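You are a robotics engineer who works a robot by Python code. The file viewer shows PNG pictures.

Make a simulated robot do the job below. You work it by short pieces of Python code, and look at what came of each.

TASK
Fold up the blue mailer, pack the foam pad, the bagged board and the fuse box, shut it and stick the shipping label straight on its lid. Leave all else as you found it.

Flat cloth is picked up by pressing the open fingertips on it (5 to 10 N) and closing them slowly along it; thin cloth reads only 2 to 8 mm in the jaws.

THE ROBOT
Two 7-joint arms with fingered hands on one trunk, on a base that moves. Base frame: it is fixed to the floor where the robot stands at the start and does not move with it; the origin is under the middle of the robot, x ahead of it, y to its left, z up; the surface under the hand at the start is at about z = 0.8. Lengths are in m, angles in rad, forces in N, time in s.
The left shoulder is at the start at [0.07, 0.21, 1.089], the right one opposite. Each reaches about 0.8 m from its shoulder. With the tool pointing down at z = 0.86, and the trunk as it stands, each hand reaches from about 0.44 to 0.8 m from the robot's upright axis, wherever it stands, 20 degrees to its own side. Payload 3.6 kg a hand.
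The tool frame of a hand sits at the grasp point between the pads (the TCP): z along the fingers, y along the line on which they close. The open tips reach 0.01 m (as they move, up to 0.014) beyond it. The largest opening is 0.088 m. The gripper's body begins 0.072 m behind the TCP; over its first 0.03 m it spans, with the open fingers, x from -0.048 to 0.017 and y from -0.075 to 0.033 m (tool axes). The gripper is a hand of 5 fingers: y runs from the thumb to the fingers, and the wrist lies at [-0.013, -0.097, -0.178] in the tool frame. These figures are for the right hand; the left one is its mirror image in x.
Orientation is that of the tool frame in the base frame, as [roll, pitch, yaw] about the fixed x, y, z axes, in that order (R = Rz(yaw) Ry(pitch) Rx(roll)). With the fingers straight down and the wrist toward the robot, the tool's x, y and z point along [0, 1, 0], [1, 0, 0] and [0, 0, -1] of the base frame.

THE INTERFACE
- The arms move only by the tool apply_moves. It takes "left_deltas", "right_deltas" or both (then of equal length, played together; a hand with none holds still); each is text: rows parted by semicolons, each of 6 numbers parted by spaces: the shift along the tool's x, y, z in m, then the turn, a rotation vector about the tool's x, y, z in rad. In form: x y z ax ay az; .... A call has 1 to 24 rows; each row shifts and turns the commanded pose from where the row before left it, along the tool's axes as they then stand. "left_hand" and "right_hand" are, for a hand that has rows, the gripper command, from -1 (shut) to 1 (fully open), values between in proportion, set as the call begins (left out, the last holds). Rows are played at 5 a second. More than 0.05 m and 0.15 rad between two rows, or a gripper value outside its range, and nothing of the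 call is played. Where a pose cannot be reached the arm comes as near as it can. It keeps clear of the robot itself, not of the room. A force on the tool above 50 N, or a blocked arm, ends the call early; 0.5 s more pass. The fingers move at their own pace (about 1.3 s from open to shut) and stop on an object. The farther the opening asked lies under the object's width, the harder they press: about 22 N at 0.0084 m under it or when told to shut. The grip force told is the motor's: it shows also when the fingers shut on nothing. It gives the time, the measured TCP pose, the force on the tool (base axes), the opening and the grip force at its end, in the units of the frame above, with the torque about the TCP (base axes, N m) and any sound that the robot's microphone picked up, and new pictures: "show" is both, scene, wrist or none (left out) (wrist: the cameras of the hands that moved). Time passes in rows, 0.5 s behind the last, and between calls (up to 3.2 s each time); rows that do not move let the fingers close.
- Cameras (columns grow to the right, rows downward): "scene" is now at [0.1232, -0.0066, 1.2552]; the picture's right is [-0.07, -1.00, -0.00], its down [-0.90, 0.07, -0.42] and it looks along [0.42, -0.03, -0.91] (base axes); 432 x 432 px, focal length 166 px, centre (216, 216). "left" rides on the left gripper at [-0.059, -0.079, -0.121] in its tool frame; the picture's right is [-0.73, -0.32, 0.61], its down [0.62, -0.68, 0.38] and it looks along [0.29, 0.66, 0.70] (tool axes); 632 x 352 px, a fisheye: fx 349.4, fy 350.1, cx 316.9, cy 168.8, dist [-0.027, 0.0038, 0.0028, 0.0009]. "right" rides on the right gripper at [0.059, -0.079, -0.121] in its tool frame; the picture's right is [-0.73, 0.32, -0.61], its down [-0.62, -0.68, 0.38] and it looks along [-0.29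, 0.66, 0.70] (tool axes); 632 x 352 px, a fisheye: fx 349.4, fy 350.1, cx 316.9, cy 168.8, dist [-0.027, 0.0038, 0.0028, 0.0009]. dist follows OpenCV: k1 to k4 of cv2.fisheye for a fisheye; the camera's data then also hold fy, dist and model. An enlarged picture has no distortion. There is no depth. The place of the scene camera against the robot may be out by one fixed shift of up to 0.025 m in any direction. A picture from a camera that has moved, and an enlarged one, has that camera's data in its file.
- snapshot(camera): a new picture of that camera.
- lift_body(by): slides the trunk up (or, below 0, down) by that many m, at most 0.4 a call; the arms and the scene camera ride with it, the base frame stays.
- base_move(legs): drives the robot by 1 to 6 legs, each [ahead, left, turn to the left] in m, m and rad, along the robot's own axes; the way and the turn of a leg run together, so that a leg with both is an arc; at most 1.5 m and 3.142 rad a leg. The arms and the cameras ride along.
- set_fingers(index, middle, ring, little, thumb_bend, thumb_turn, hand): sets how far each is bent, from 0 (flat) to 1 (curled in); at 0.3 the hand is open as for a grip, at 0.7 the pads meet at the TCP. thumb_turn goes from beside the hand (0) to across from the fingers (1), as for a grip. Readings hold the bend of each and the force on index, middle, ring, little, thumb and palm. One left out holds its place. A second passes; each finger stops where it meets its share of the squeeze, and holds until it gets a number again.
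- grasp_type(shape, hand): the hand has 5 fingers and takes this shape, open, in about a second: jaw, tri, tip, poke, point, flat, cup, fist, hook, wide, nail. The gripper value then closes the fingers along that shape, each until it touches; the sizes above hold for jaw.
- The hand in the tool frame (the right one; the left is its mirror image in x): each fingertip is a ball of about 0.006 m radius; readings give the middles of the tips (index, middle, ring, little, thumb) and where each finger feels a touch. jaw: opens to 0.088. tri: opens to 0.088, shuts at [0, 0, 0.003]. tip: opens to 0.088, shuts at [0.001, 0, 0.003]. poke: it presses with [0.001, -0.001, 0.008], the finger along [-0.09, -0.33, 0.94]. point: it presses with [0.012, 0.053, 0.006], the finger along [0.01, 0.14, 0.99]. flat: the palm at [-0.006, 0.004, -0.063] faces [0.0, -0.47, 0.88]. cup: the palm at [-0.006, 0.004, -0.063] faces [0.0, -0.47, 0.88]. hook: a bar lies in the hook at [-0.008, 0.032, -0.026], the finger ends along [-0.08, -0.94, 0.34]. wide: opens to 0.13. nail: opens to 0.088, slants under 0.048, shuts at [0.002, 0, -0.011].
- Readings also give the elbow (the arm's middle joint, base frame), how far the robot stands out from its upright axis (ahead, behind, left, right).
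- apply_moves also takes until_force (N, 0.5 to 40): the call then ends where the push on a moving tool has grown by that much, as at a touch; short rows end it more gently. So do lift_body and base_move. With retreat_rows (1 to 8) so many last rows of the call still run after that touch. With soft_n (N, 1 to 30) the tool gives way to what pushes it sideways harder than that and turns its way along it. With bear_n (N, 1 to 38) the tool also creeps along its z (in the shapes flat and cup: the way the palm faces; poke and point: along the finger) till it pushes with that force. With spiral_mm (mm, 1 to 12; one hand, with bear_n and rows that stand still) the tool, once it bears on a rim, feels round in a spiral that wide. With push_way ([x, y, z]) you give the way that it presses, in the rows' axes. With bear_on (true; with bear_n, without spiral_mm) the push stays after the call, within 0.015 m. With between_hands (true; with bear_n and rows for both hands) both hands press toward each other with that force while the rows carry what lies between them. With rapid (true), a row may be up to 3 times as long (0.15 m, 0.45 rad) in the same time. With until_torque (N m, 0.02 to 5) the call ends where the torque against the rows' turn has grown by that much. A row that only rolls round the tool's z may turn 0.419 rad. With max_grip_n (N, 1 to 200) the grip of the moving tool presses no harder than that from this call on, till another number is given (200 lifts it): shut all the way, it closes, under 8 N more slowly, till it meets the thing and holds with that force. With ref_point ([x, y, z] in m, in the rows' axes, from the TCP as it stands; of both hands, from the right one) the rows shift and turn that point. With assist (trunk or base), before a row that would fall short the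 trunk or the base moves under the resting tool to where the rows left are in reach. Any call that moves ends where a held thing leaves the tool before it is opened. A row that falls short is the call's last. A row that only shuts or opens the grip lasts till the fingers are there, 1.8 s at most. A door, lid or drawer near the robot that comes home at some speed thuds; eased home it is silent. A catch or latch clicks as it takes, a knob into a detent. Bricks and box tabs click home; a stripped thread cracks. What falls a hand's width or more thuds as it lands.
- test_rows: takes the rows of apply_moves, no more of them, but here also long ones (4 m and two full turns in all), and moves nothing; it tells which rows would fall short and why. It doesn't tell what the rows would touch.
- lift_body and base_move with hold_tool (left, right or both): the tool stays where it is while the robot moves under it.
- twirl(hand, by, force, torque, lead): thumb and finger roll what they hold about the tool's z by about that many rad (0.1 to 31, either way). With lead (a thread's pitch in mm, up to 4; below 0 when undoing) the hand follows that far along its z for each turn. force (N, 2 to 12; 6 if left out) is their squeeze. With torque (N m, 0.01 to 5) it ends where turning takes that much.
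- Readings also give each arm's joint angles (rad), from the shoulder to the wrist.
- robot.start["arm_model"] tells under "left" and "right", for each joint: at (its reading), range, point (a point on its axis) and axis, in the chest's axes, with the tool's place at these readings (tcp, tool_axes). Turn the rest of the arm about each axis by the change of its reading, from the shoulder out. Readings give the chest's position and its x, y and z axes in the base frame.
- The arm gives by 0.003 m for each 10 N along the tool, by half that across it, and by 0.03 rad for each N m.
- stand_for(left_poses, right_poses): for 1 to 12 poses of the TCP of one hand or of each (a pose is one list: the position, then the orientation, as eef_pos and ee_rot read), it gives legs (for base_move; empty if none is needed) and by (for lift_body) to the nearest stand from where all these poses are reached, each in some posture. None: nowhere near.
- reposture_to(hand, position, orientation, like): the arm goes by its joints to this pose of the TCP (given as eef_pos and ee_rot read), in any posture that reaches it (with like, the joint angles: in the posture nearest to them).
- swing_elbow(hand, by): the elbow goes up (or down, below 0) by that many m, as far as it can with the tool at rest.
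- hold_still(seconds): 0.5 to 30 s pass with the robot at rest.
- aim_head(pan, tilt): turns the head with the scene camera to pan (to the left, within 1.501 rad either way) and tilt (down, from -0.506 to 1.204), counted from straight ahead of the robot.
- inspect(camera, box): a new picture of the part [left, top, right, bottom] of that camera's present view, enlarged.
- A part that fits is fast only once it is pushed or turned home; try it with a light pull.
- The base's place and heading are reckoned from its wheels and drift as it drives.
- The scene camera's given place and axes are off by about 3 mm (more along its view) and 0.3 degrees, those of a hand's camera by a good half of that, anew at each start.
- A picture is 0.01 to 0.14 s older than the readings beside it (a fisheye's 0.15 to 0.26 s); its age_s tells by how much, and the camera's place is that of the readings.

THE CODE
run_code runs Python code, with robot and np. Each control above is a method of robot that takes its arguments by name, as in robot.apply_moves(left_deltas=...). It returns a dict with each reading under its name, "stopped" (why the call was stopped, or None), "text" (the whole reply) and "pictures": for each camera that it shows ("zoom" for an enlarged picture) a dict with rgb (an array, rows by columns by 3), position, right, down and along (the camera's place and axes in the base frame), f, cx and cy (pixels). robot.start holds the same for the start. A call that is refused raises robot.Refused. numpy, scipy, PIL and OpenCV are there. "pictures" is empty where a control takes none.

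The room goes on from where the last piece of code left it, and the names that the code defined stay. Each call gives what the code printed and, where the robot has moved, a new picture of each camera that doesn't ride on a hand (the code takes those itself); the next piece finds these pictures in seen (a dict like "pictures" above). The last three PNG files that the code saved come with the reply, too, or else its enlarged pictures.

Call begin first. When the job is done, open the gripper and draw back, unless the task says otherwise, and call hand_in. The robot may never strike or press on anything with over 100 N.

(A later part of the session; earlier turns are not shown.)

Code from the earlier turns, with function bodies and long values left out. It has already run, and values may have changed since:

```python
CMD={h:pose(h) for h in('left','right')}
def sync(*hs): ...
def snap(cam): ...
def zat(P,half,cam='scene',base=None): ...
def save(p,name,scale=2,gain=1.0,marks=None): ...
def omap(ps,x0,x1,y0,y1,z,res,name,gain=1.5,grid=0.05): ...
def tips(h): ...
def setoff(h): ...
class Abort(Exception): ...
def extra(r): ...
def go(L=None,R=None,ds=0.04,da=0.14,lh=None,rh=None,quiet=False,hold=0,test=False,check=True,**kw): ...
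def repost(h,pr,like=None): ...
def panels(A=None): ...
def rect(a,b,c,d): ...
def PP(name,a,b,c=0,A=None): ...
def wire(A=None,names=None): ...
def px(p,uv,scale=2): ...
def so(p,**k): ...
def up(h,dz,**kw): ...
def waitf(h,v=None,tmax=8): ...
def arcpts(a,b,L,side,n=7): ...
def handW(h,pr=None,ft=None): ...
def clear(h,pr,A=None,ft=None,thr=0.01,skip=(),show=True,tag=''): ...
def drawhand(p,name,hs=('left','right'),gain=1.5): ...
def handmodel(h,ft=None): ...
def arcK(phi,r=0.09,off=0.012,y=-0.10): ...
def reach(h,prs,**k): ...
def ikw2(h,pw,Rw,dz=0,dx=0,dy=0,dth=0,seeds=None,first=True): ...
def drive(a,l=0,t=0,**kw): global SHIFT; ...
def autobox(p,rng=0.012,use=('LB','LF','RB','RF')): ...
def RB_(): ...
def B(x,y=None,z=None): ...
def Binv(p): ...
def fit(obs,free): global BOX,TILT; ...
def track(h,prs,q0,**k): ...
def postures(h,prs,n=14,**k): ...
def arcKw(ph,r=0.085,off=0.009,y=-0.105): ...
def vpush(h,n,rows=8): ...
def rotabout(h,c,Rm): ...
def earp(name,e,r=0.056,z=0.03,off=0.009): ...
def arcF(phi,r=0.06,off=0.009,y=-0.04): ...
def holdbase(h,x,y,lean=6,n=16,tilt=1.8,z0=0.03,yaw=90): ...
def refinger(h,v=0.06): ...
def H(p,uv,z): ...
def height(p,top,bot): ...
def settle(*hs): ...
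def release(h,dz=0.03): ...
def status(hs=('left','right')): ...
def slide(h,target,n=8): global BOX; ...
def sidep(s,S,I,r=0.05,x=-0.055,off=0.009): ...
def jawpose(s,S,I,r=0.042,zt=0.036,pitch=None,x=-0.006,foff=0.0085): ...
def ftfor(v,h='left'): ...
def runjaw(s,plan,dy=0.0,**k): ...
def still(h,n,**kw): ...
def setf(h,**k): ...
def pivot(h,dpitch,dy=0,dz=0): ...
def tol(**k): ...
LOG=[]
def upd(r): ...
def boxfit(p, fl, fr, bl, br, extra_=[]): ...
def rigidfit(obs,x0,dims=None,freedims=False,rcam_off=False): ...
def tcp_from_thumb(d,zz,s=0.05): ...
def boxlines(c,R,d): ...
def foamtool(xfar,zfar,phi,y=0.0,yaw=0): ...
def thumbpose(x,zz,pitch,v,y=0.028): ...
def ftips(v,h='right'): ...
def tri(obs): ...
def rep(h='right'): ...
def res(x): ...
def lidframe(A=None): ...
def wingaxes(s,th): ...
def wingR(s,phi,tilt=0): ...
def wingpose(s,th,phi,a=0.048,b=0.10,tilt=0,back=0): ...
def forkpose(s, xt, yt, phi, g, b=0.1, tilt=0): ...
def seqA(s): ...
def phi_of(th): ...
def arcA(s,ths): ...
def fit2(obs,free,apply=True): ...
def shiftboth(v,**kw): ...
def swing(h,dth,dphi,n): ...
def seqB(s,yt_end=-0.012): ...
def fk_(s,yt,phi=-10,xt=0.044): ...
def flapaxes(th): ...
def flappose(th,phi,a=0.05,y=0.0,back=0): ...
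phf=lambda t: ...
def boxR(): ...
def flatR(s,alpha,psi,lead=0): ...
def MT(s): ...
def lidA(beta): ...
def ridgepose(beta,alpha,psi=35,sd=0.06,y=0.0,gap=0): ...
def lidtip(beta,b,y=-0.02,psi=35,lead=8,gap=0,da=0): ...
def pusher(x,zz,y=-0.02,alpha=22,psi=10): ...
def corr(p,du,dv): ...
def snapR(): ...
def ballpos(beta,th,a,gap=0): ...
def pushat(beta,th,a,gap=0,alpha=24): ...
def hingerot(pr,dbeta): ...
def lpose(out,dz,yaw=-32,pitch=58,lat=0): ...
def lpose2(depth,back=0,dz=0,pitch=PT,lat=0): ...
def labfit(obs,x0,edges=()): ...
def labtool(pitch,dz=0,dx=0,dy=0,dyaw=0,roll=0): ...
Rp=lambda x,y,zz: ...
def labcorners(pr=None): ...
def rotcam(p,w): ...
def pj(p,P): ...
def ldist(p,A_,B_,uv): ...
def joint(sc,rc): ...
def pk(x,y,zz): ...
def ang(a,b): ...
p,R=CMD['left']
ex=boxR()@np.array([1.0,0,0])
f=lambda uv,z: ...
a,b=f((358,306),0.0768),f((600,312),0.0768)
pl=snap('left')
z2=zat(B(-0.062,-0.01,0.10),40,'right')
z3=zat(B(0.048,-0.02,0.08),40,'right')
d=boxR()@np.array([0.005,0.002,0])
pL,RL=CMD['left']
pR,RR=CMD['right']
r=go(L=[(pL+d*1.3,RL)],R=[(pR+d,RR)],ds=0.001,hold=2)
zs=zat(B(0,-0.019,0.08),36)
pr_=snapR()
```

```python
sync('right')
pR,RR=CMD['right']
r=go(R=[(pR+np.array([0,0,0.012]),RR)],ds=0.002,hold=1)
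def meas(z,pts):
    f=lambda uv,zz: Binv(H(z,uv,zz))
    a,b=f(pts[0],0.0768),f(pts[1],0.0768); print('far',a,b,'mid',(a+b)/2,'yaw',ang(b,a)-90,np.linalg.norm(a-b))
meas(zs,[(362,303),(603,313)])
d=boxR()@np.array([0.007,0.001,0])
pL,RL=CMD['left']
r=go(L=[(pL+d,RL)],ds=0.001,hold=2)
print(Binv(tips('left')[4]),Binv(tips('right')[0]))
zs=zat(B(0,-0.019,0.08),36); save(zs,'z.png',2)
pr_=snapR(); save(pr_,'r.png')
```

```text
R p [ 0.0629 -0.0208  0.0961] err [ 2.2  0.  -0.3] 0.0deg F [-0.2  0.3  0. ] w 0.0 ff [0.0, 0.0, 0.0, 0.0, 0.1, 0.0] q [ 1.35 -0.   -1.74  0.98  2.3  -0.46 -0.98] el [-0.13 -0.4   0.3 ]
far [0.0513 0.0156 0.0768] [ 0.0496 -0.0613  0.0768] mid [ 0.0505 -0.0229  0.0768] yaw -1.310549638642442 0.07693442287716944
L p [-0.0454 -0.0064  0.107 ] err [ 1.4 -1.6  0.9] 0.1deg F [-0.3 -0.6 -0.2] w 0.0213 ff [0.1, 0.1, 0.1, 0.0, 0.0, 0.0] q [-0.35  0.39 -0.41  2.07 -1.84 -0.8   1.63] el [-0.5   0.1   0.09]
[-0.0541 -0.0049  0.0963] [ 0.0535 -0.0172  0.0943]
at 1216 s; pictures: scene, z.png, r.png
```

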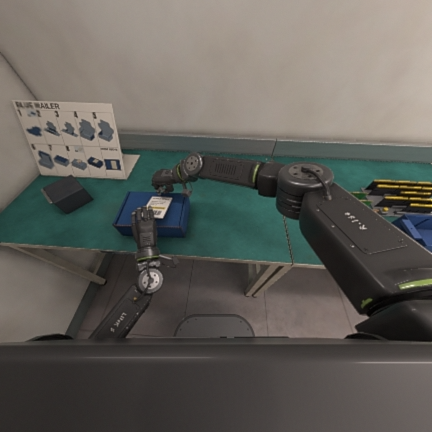

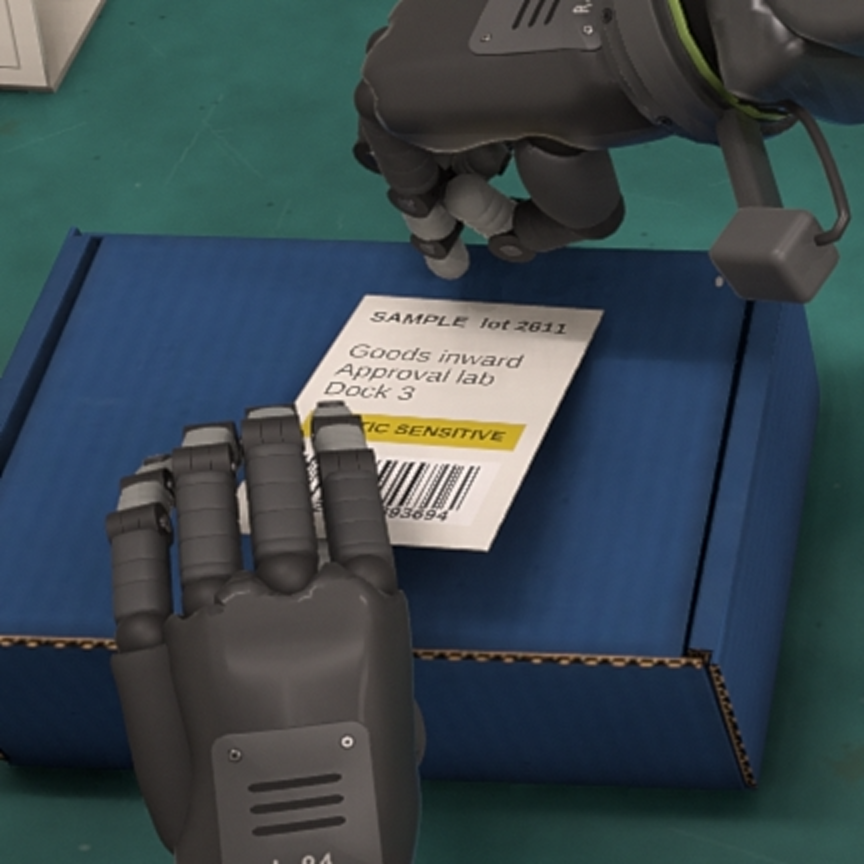

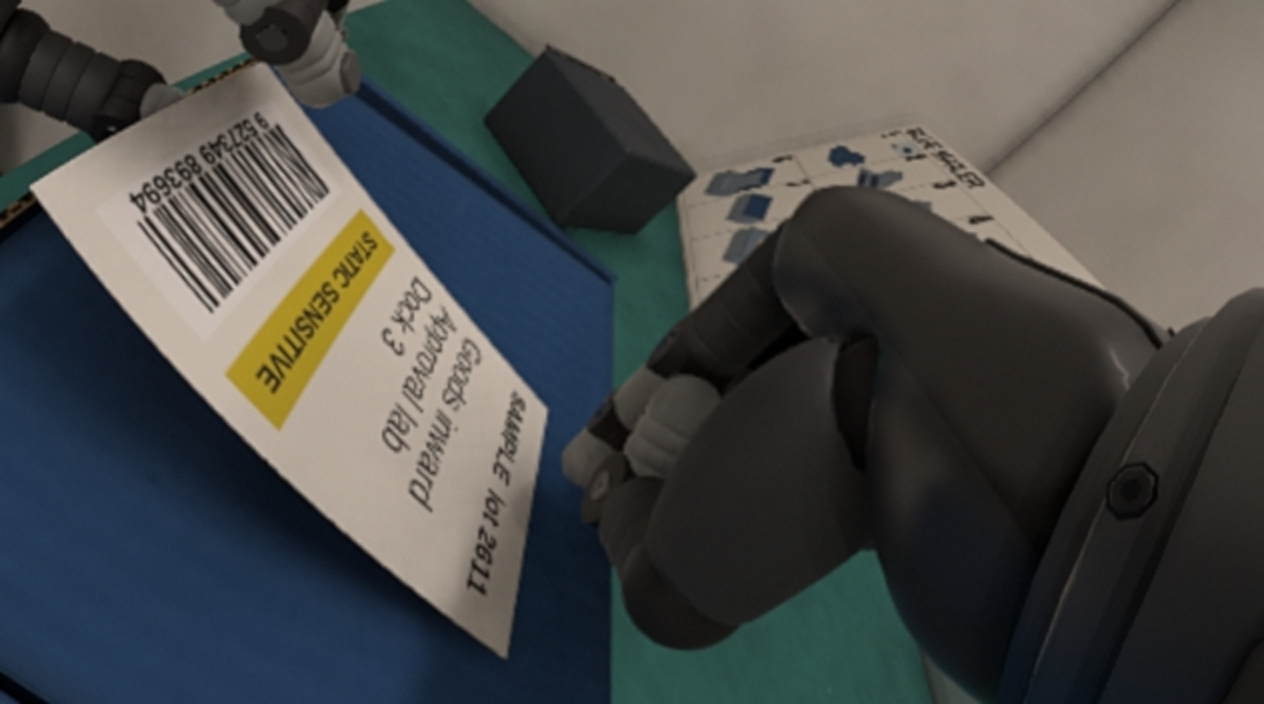

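```python
meas(zs,[(365,295),(604,310)])
d=boxR()@np.array([0.003,-0.007,0])
pL,RL=CMD['left']
r=go(L=[(pL+d,RL)],ds=0.001,hold=2)
print(Binv(tips('left')[4]))
zs=zat(B(0,-0.019,0.08),36); save(zs,'z.png',2)
pr_=snapR(); save(pr_,'r.png')
```

```text
far [0.0549 0.0154 0.0768] [ 0.051  -0.0615  0.0768] mid [ 0.053  -0.0231  0.0768] yaw -2.8952237704179993 0.07699482182191181
L p [-0.0425 -0.0136  0.105 ] err [ 1.5 -1.7 -1.1] 0.1deg F [ 0.2 -0.2  1.2] w 0.0213 ff [0.0, 0.1, 0.0, 0.0, 0.1, 0.1] q [-0.33  0.38 -0.43  2.06 -1.85 -0.8   1.62] el [-0.49  0.1   0.09]
[-0.051  -0.0119  0.0943]
at 1218 s; pictures: scene, z.png, r.png
```

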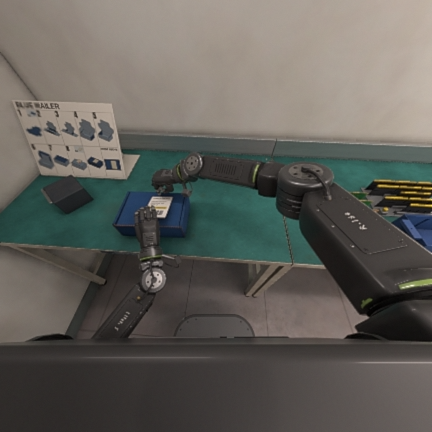

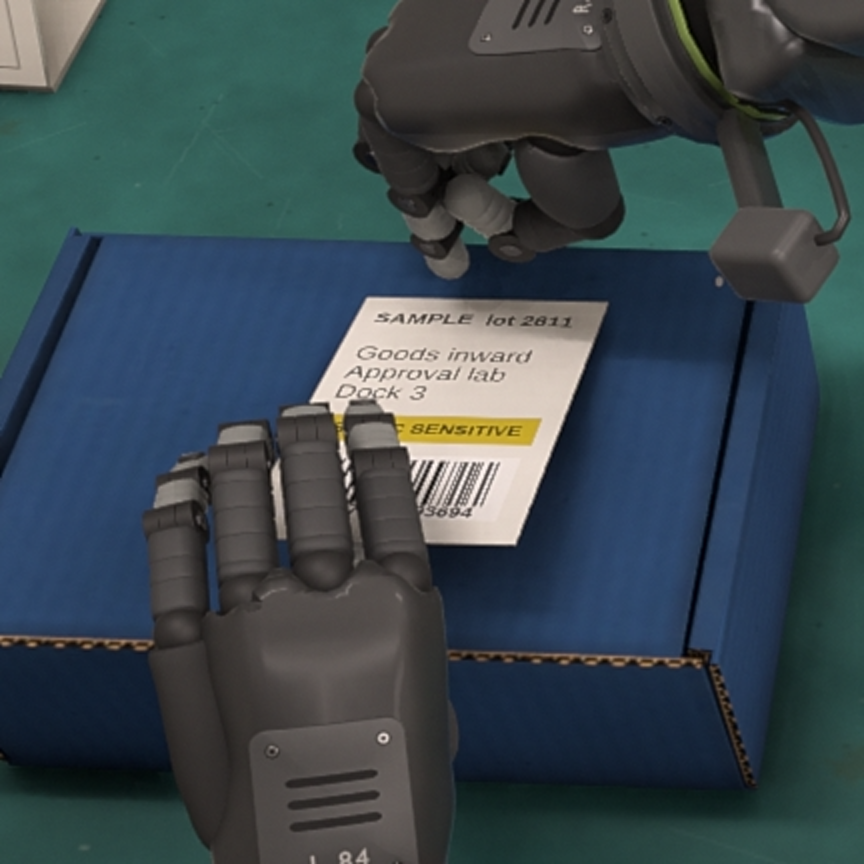

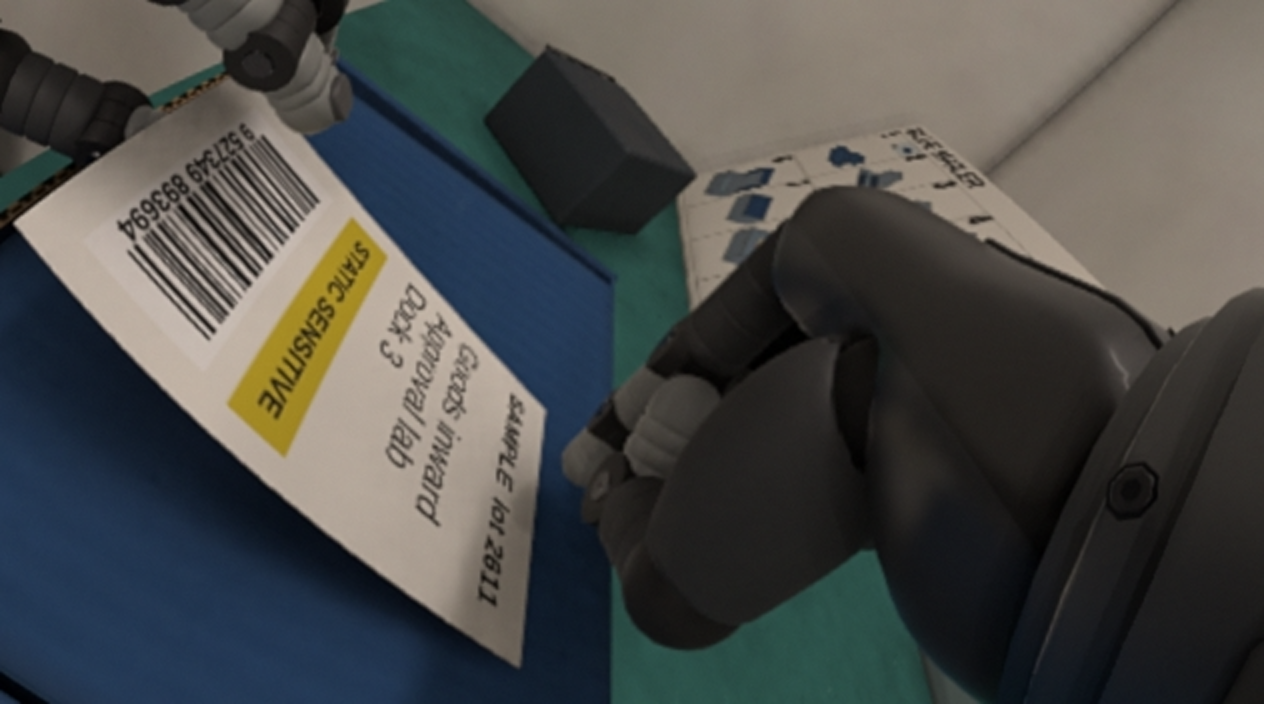

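```python
meas(zs,[(367,297),(608,301)])
d=boxR()@np.array([0.006,0.0,0.001])
pL,RL=CMD['left']
r=go(L=[(pL+d,RL)],ds=0.001,hold=1)
r=go(L=[CMD['left']],lh=-1,max_grip_n=4,hold=12)
print(np.array([Binv(t) for t in tips('left')]))
zs=zat(B(0,-0.019,0.08),36); save(zs,'z.png',2)
pr_=snapR(); save(pr_,'r.png')
```

```text
far [0.0541 0.0145 0.0768] [ 0.0548 -0.0622  0.0768] mid [ 0.0544 -0.0239  0.0768] yaw 0.5516886059145492 0.07662568213065117
L p [-0.038  -0.0144  0.1073] err [ 0.  -2.2  0.2] 0.1deg F [-0.4  0.1  0.3] w 0.0213 ff [0.0, 0.0, 0.0, 0.1, 0.0, 0.0] q [-0.31  0.37 -0.42  2.05 -1.84 -0.79  1.61] el [-0.49  0.09  0.09]
L p [-0.038  -0.0144  0.1073] err [ 0.  -2.2  0.2] 0.1deg F [-0.8 -0.4  0.6] w 0.0001 ff [4.7, 0.1, 0.9, 0.1, 5.5, 0.0] q [-0.31  0.37 -0.42  2.05 -1.84 -0.79  1.61] el [-0.49  0.09  0.09]
[[-0.0402 -0.0197  0.1066]
 [-0.0435 -0.0081  0.1136]
 [-0.0519  0.0052  0.1139]
 [-0.0656  0.0118  0.1185]
 [-0.0458 -0.0137  0.0993]]
at 1222 s; pictures: scene, z.png, r.png
```

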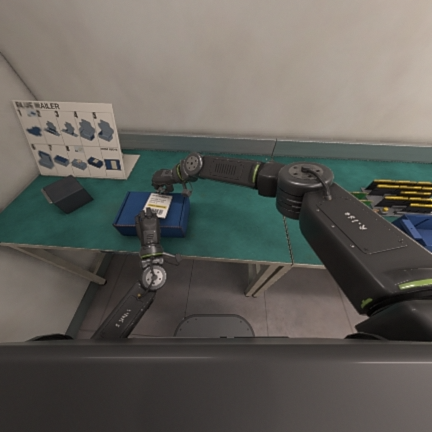

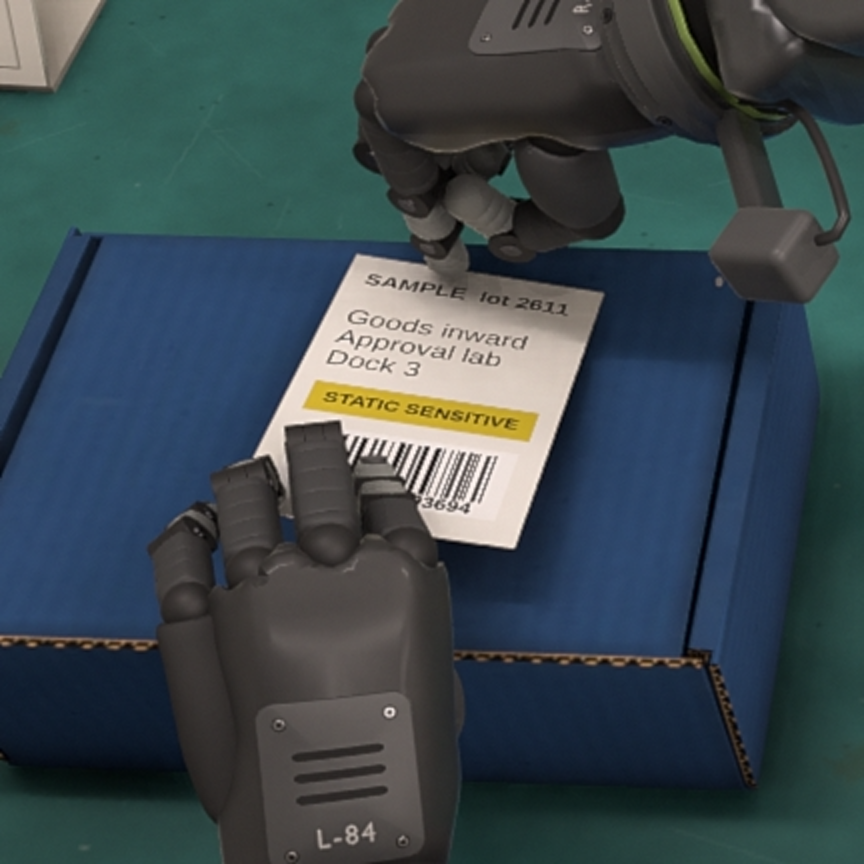

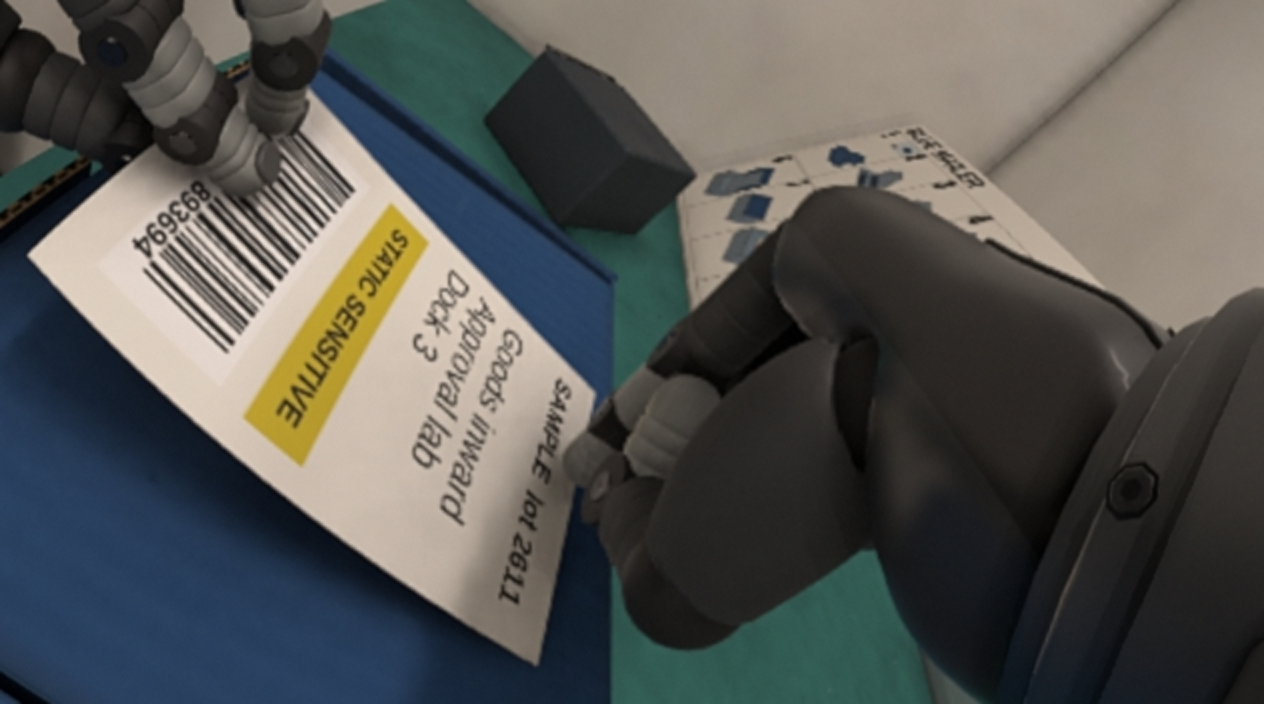

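```python
print(Binv(H(zs,(604,293),0.0768)))
d=boxR()@np.array([0.001,0.004,0.0])
pL,RL=CMD['left']; pR,RR=CMD['right']
go(R=[(pR+np.array([0,0,0.006]),RR)],ds=0.003,quiet=True)
r=go(L=[(pL+d,RL)],ds=0.001,hold=1)
r=upd(robot.set_fingers(hand='left',index=0.58,middle=0.58,ring=0.58,little=0.58,thumb_bend=0.67))
r=upd(robot.hold_still(seconds=1.0))
print(np.array([Binv(t) for t in tips('left')]))
zs=zat(B(0,-0.019,0.08),36); save(zs,'z.png',2)
pr_=snapR(); save(pr_,'r.png')
```

```text
[ 0.0581 -0.0603  0.0768]
L p [-0.0366 -0.0114  0.1086] err [ 0.3 -3.2  1.5] 0.1deg F [0.4 0.3 0.3] w 0.0001 ff [4.5, 0.1, 1.0, 0.0, 5.6, 0.1] q [-0.31  0.38 -0.42  2.05 -1.83 -0.79  1.62] el [-0.49  0.1   0.09]
[[-0.0354 -0.0173  0.1133]
 [-0.0371 -0.0063  0.1253]
 [-0.0472  0.0057  0.1265]
 [-0.0625  0.0138  0.1277]
 [-0.0459 -0.0106  0.0999]]
at 1226 s; pictures: scene, z.png, r.png
```

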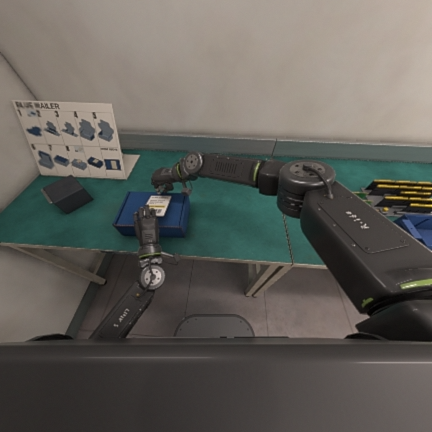

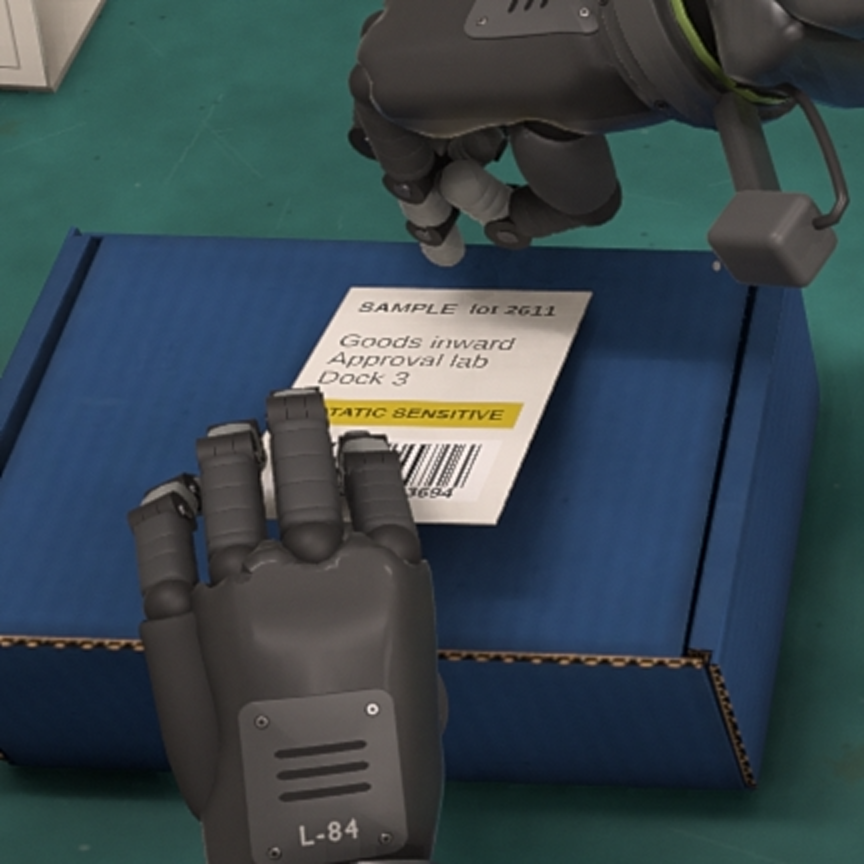

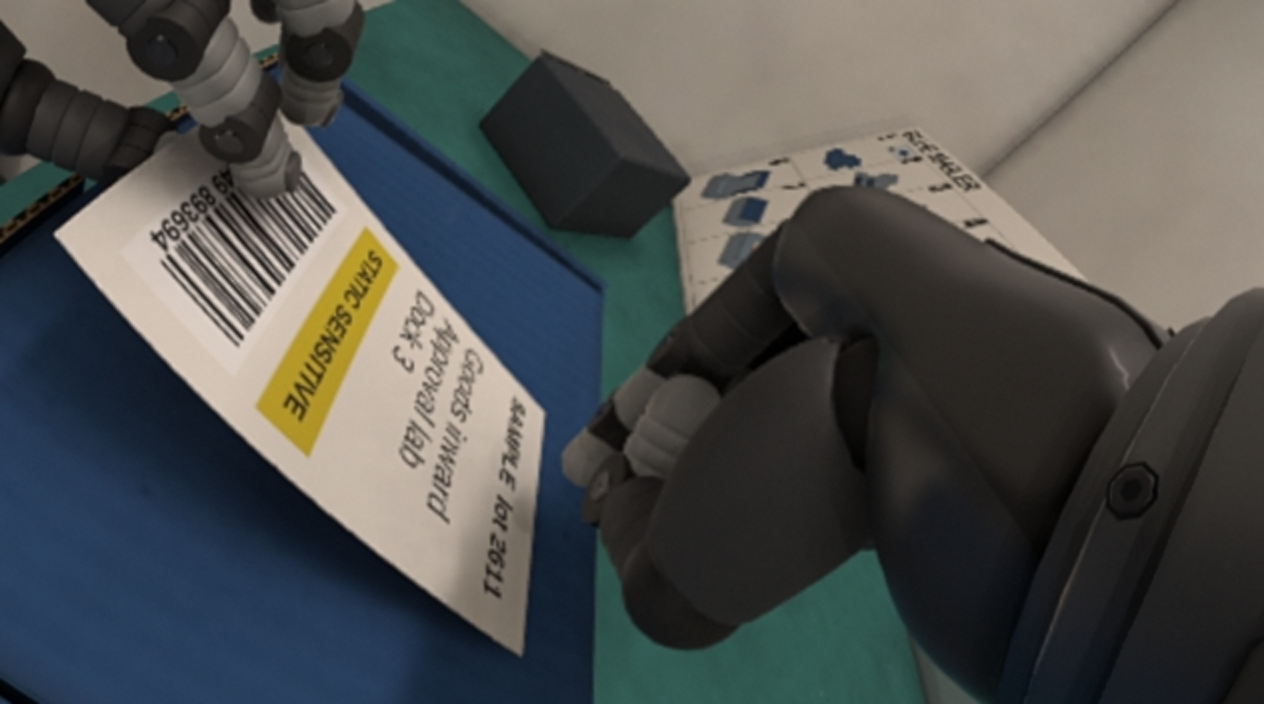

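```python
meas(zs,[(351,288),(592,292)])
sync('right'); t=Binv(tips('right')[0]); print(t)
pR,RR=CMD['right']
d=boxR()@np.array([0.0525-t[0],-0.018-t[1],0.088-t[2]])
go(R=[(pR+d,RR)],ds=0.002,hold=2); t=Binv(tips('right')[0]); print(t)
pR,RR=CMD['right']
d=boxR()@np.array([0.0525-t[0],-0.018-t[1],0.0835-t[2]])
r=go(R=[(pR+d,RR)],ds=0.0007,hold=3); print(Binv(tips('right')[0]))
print('\n'.join(l for l in r['text'].split('\n') if any(k in l for k in ('right_bend','touch','pressing','stopp','mean force','sound','heard'))))
zs=zat(B(0,-0.019,0.08),36); save(zs,'z.png',2)
```

```text
far [0.0576 0.0205 0.0768] [ 0.0584 -0.0564  0.0768] mid [ 0.058  -0.0179  0.0768] yaw 0.5478073655457081 0.0769030160356566
[ 0.0535 -0.016   0.1007]
R p [ 0.0609 -0.0237  0.0902] err [-0.8 -2.1  0.5] 0.0deg F [0.9 0.6 0.4] w 0.0 ff [0.0, 0.0, 0.0, 0.0, 0.0, 0.1] q [ 1.34  0.   -1.73  0.98  2.28 -0.45 -0.99] el [-0.13 -0.4   0.3 ]
[ 0.0518 -0.0202  0.0885]
R p [ 0.063  -0.0197  0.0855] err [ 0.6 -0.3  0.8] 0.1deg F [0.2 1.3 3.7] w 0.0 ff [3.8, 0.1, 0.0, 0.1, 0.0, 0.1] q [ 1.32 -0.01 -1.71  0.96  2.28 -0.46 -1.01] el [-0.13 -0.4   0.29]
[ 0.0537 -0.0161  0.0838]
left_mean force: [-0.31, -0.18, -0.21]
right_mean force: [-0.19, -0.12, 3.93]
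right_bend: [0.71, 0.93, 0.95, 0.96, 1.0, 1.0]
right_touch: [[0.0042, 0.0019, 0.0089], -, -, -, -]
at 1231 s; pictures: scene, z.png
```

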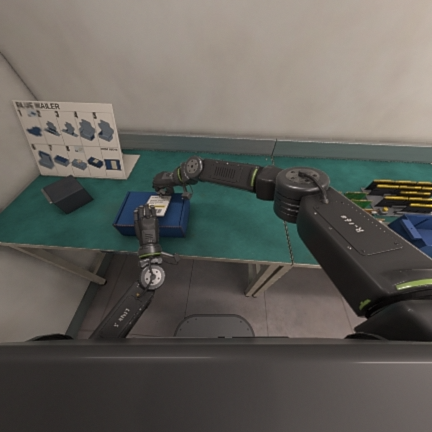

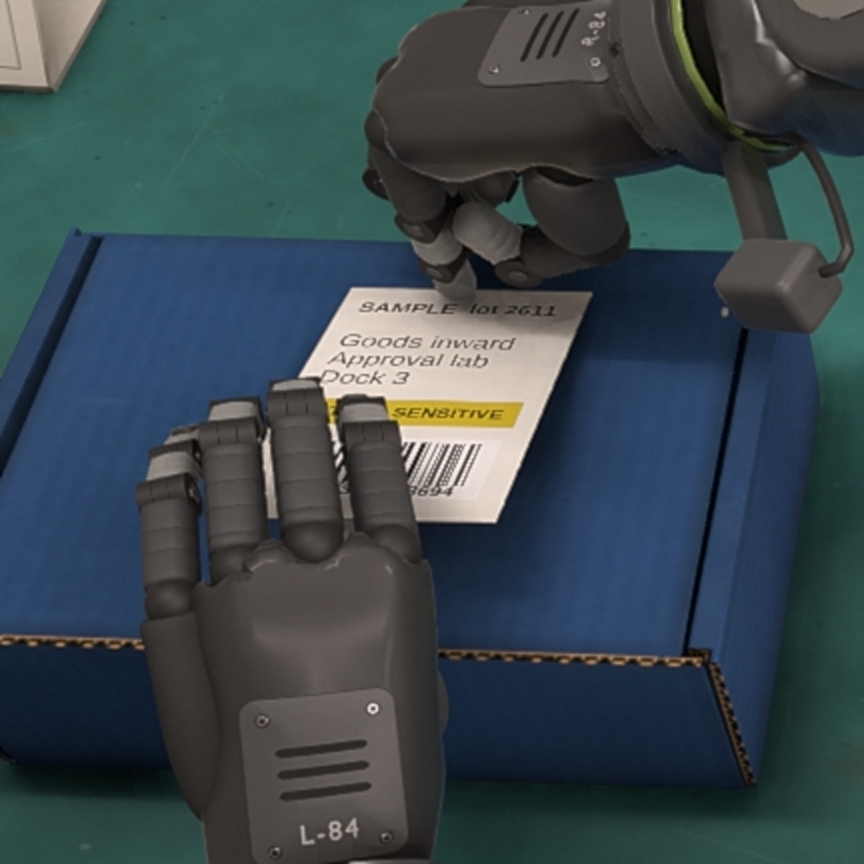

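```python
p,R=CMD['left']
r=go(L=[(p-0.009*ex+np.array([0,0,0.0005]),R)],ds=0.002,hold=1)
print('\n'.join(l for l in r['text'].split('\n') if any(k in l for k in ('right_bend','touch','pressing','stopp','mean force','sound','heard','finger forces'))))
print(Binv(tips('left')[4]),Binv(tips('right')[0]))
zs=zat(B(0,-0.019,0.08),36); save(zs,'z.png',2)
```

```text
L p [-0.0439 -0.0106  0.1071] err [ 2.  -2.8 -0.5] 0.2deg F [-0.5 -0.1  0.2] w 0.0151 ff [0.0, 0.1, 0.1, 0.1, 0.2, 0.0] q [-0.34  0.39 -0.42  2.07 -1.84 -0.8   1.62] el [-0.5   0.1   0.09]
left_finger forces: [0.0, 0.1, 0.1, 0.1, 0.2, 0.0]
right_bend: [0.71, 0.93, 0.95, 0.96, 1.0, 1.0]
right_finger forces: [4.3, 0.0, 0.0, 0.0, 0.0, 0.0]
right_touch: [[0.0038, 0.0028, 0.0087], -, -, -, -]
[-0.0526 -0.0107  0.0986] [ 0.0538 -0.0159  0.0838]
at 1233 s; pictures: scene, z.png
```

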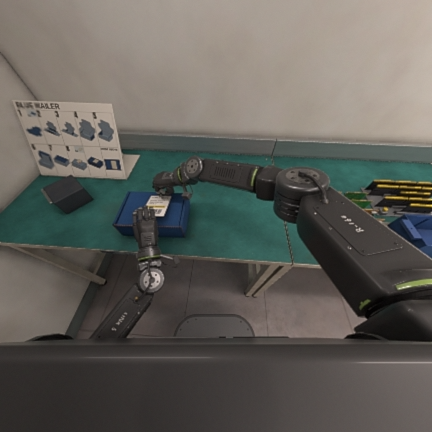

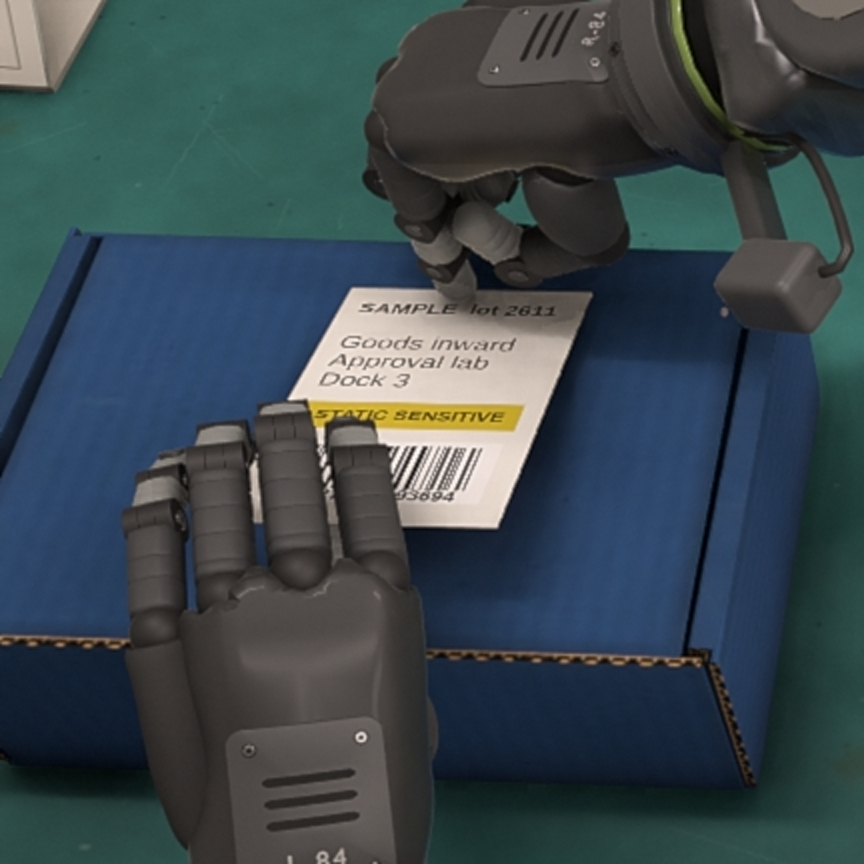

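```python
p,R=CMD['left']
r=go(L=[(p-0.018*ex+np.array([0,0,0.0]),R)],ds=0.002,hold=2)
print('\n'.join(l for l in r['text'].split('\n') if any(k in l for k in ('right_bend','touch','pressing','stopp','mean force','sound','heard','finger forces'))))
print(Binv(tips('left')[4]),Binv(tips('right')[0]))
zs=zat(B(0,-0.019,0.08),36); save(zs,'z.png',2)
pr_=snapR(); save(pr_,'r.png')
```

```text
L p [-0.064  -0.0091  0.1069] err [-0.2 -2.  -0.7] 0.2deg F [-0.2 -0.2  0. ] w 0.015 ff [0.1, 0.0, 0.0, 0.0, 0.0, 0.1] q [-0.39  0.41 -0.43  2.1  -1.87 -0.83  1.64] el [-0.51  0.11  0.1 ]
left_mean force: [0.0, -0.29, -0.17]
left_finger forces: [0.1, 0.0, 0.0, 0.0, 0.0, 0.1]
right_mean force: [-0.45, -0.21, 3.19]
right_bend: [0.71, 0.93, 0.95, 0.96, 1.0, 1.0]
right_finger forces: [2.7, 0.1, 0.1, 0.0, 0.0, 0.0]
right_touch: [[0.0034, -0.0009, 0.0065], -, -, -, -]
[-0.0728 -0.01    0.0984] [ 0.0531 -0.0186  0.083 ]
at 1235 s; pictures: scene, z.png, r.png
```

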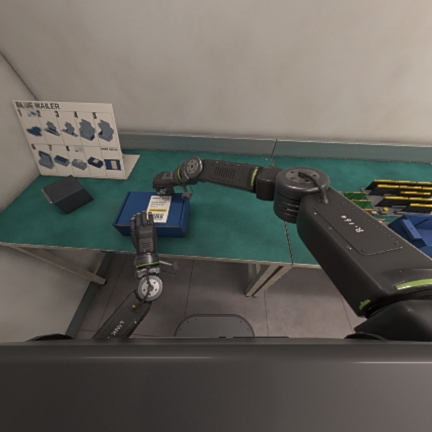

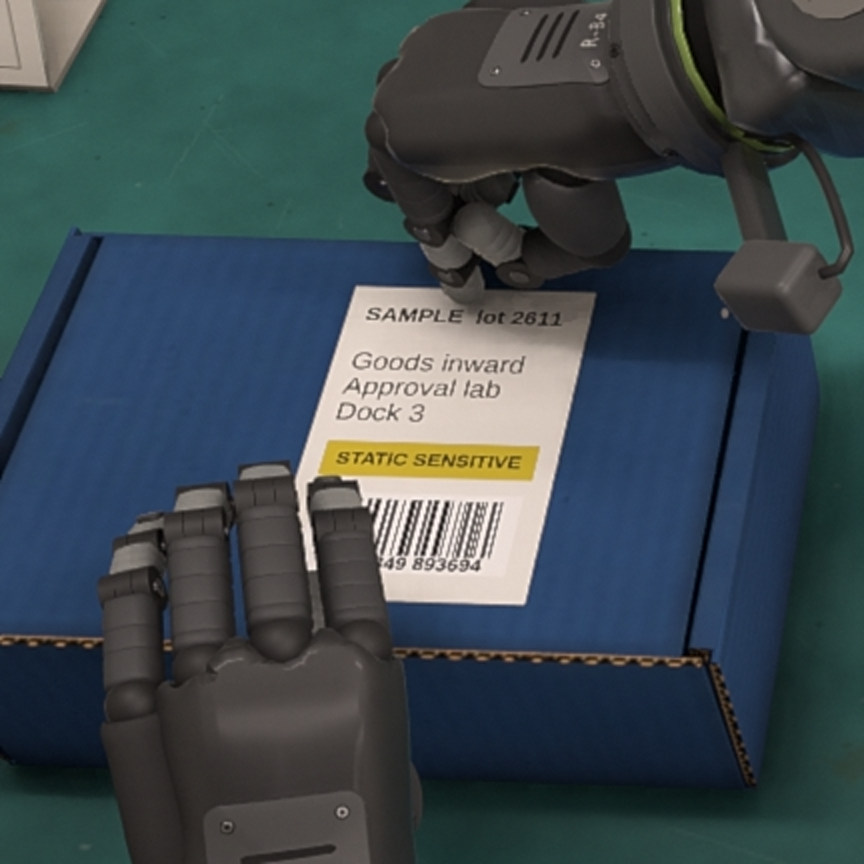

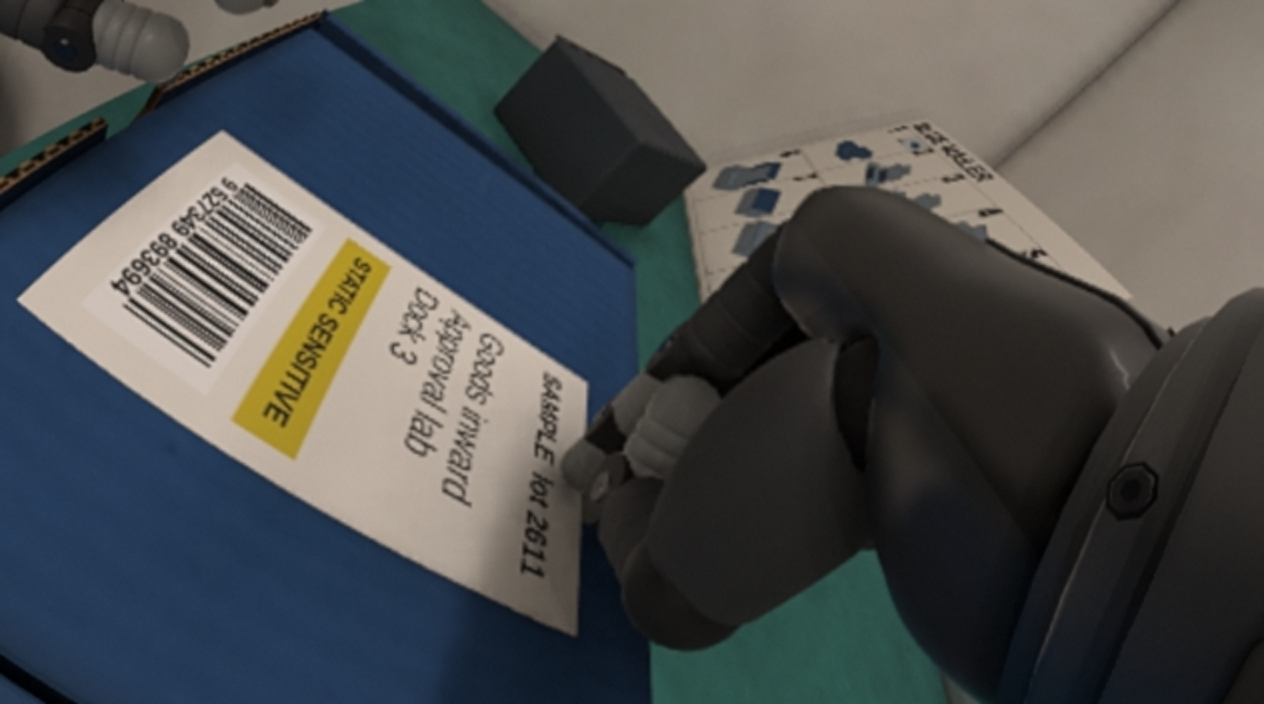

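```python
p,R=CMD['left']
tgt=(p-0.04*ex+np.array([0,0.02,0.02]),R); tgt2=(p-0.06*ex+np.array([0,0.13,0.06]),R)
go(L=[tgt,tgt2],ds=0.015)
print(Binv(tips('right')[0]))
zs=zat(B(0,-0.0,0.08),38); save(zs,'z.png',2)
o=omap([zs],-0.10,0.11,-0.14,0.14,0.0757,0.0003,'o.png',gain=1.2,grid=0)
```

```text
L p [-0.1216  0.1235  0.1676] err [ 2.2 -1.9  0. ] 0.1deg F [-0.3 -0.5 -0.4] w 0.015 ff [0.0, 0.1, 0.1, 0.0, 0.0, 0.1] q [-0.87  0.77  0.06  2.37 -1.69 -0.88  1.89] el [-0.57  0.21  0.21]
[ 0.0514 -0.0174  0.083 ]
at 1238 s; pictures: scene, z.png, o.png
```

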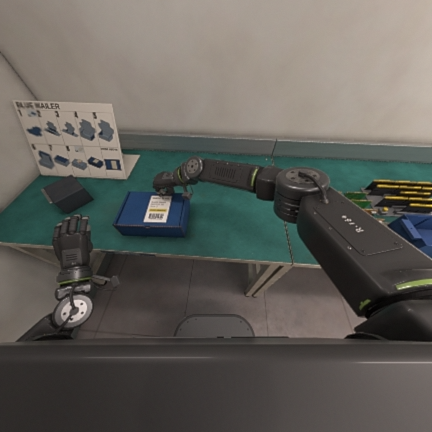

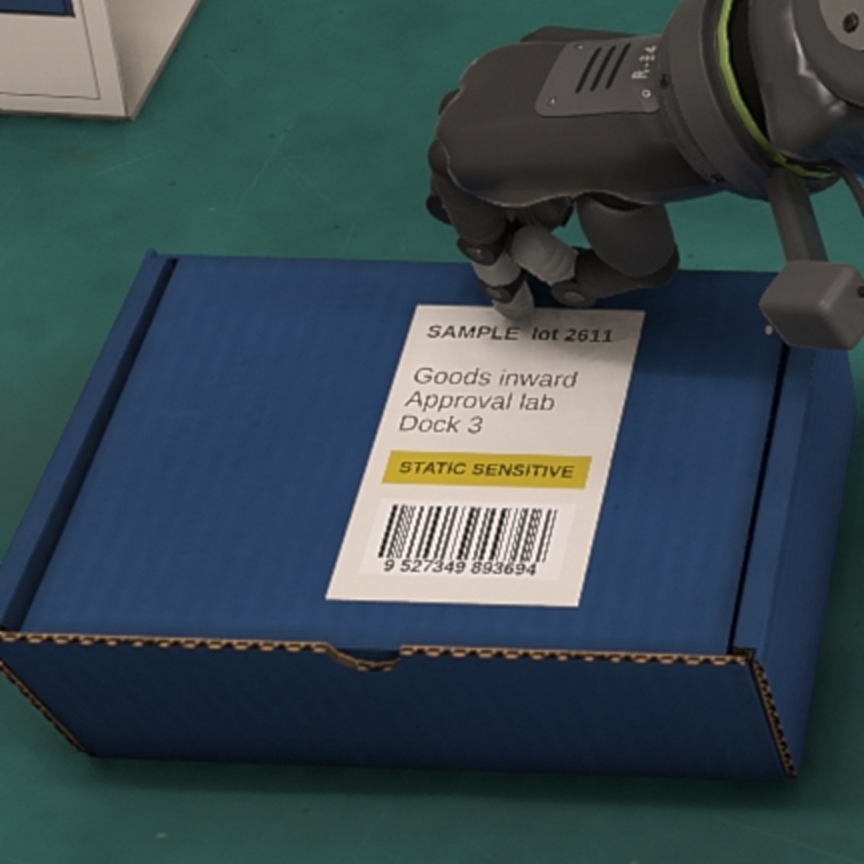

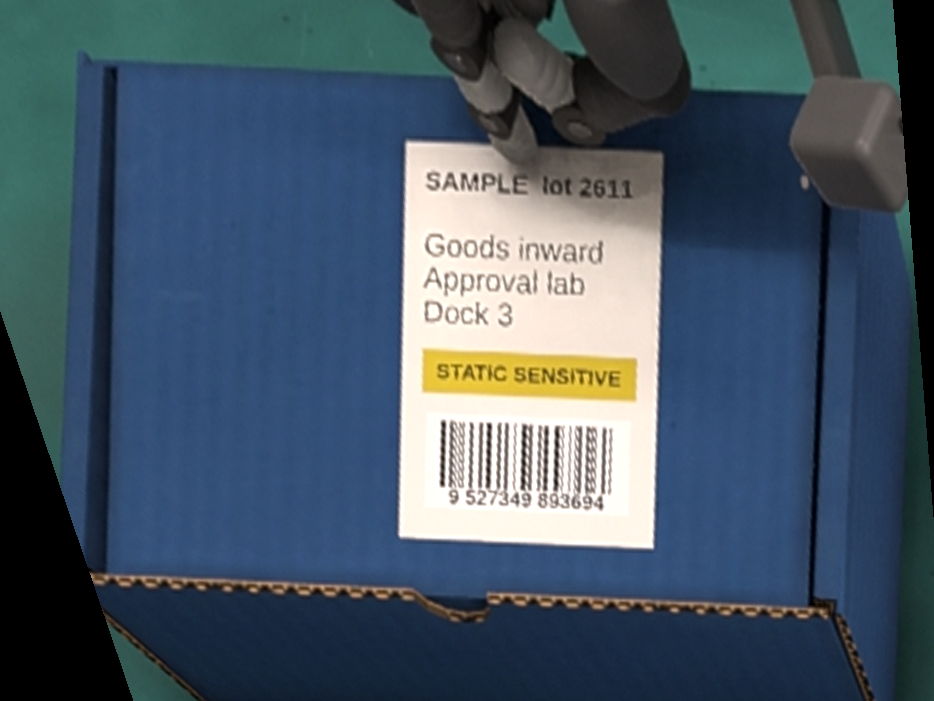

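```python
f=lambda uv,z: Binv(H(zs,uv,z))
cs=[f((416,305),0.0768),f((645,311),0.0768),f((578,606),0.0753),f((326,599),0.0753)]
print(np.array(cs),np.mean(cs,0),ang(cs[1],cs[0])-90,ang(cs[2],cs[3])-90,ang(cs[2],cs[1]),ang(cs[3],cs[0]))
def zl(x): return 0.0768+(x-0.058)*0.013
def dab(x,y,F=8,t=1.0):
    p,R=CMD['right']
    go(R=[(p+np.array([0,0,0.012]),R),pk(x,y,0.090),pk(x,y,0.081)],ds=0.012,quiet=True)
    r=go(R=[pk(x,y,0.066)],ds=0.001,until_force=F,quiet=True)
    r2=upd(robot.hold_still(seconds=t))
    print((x,y),'tip',Binv(tips('right')[0]).round(4),[l for l in r2['text'].split('\n') if any(k in l for k in ('right_mean force','right_finger forces','sound','heard'))], r['stopped'] is not None)
sync('right')
dab(0.0,-0.019,8)
zs=zat(B(0,-0.0,0.08),38); save(zs,'z.png',2)
print(LOG[-2][:600])
```

```text
[[ 0.0582  0.0198  0.0768]
 [ 0.058  -0.0577  0.0768]
 [-0.0594 -0.0591  0.0753]
 [-0.0593  0.0171  0.0753]] [-0.0006 -0.02    0.0761] -0.17407412666919697 -0.07762351545629542 0.694276823339046 1.2823201371680861
  >> stopped in row 13 (right hand): the force on the tool changed by as much as was asked; the commanded pose now lies on the row's line, as far along as the tool got
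(0.0, -0.019) tip [ 0.0005 -0.0165  0.0819] ['right_mean force: [-0.49, -0.28, 2.67]', 'right_finger forces: [2.5, 0.1, 0.0, 0.0, 0.0, 0.1]'] True
time_s: 1243.5
left_eef_pos: [0.169, -0.0747, 0.9673]
left_ee_rot: [1.864, -0.25, 2.212]
left_wrist_force: [-0.2, -0.2, -0.7]
left_wrist_torque: [0.0, 0.0, -0.01]
left_grip_width: 0.015
left_gripper_force: 0.1
left_shape: fingers
left_bend: [0.57, 0.57, 0.57, 0.57, 0.67, 1.0]
left_finger forces: [0.0, 0.1, 0.0, 0.0, 0.0, 0.1]
left_fingertips: [[-0.0053, 0.0199, 0.0042], [0.0088, 0.0198, 0.0032], [0.023, 0.0203, 0.0005], [0.0361, 0.0232, -0.0096], [0.0009, -0.0088, 0.0019]]
left_joint angles: [-0.867, 0.761, 0.059, 2.367, -1.695, -0.866, 1.89]
left_elbow: [-0.2842, -0.1487, 1.0108]
right_eef_po
at 1244 s; pictures: scene, z.png
```

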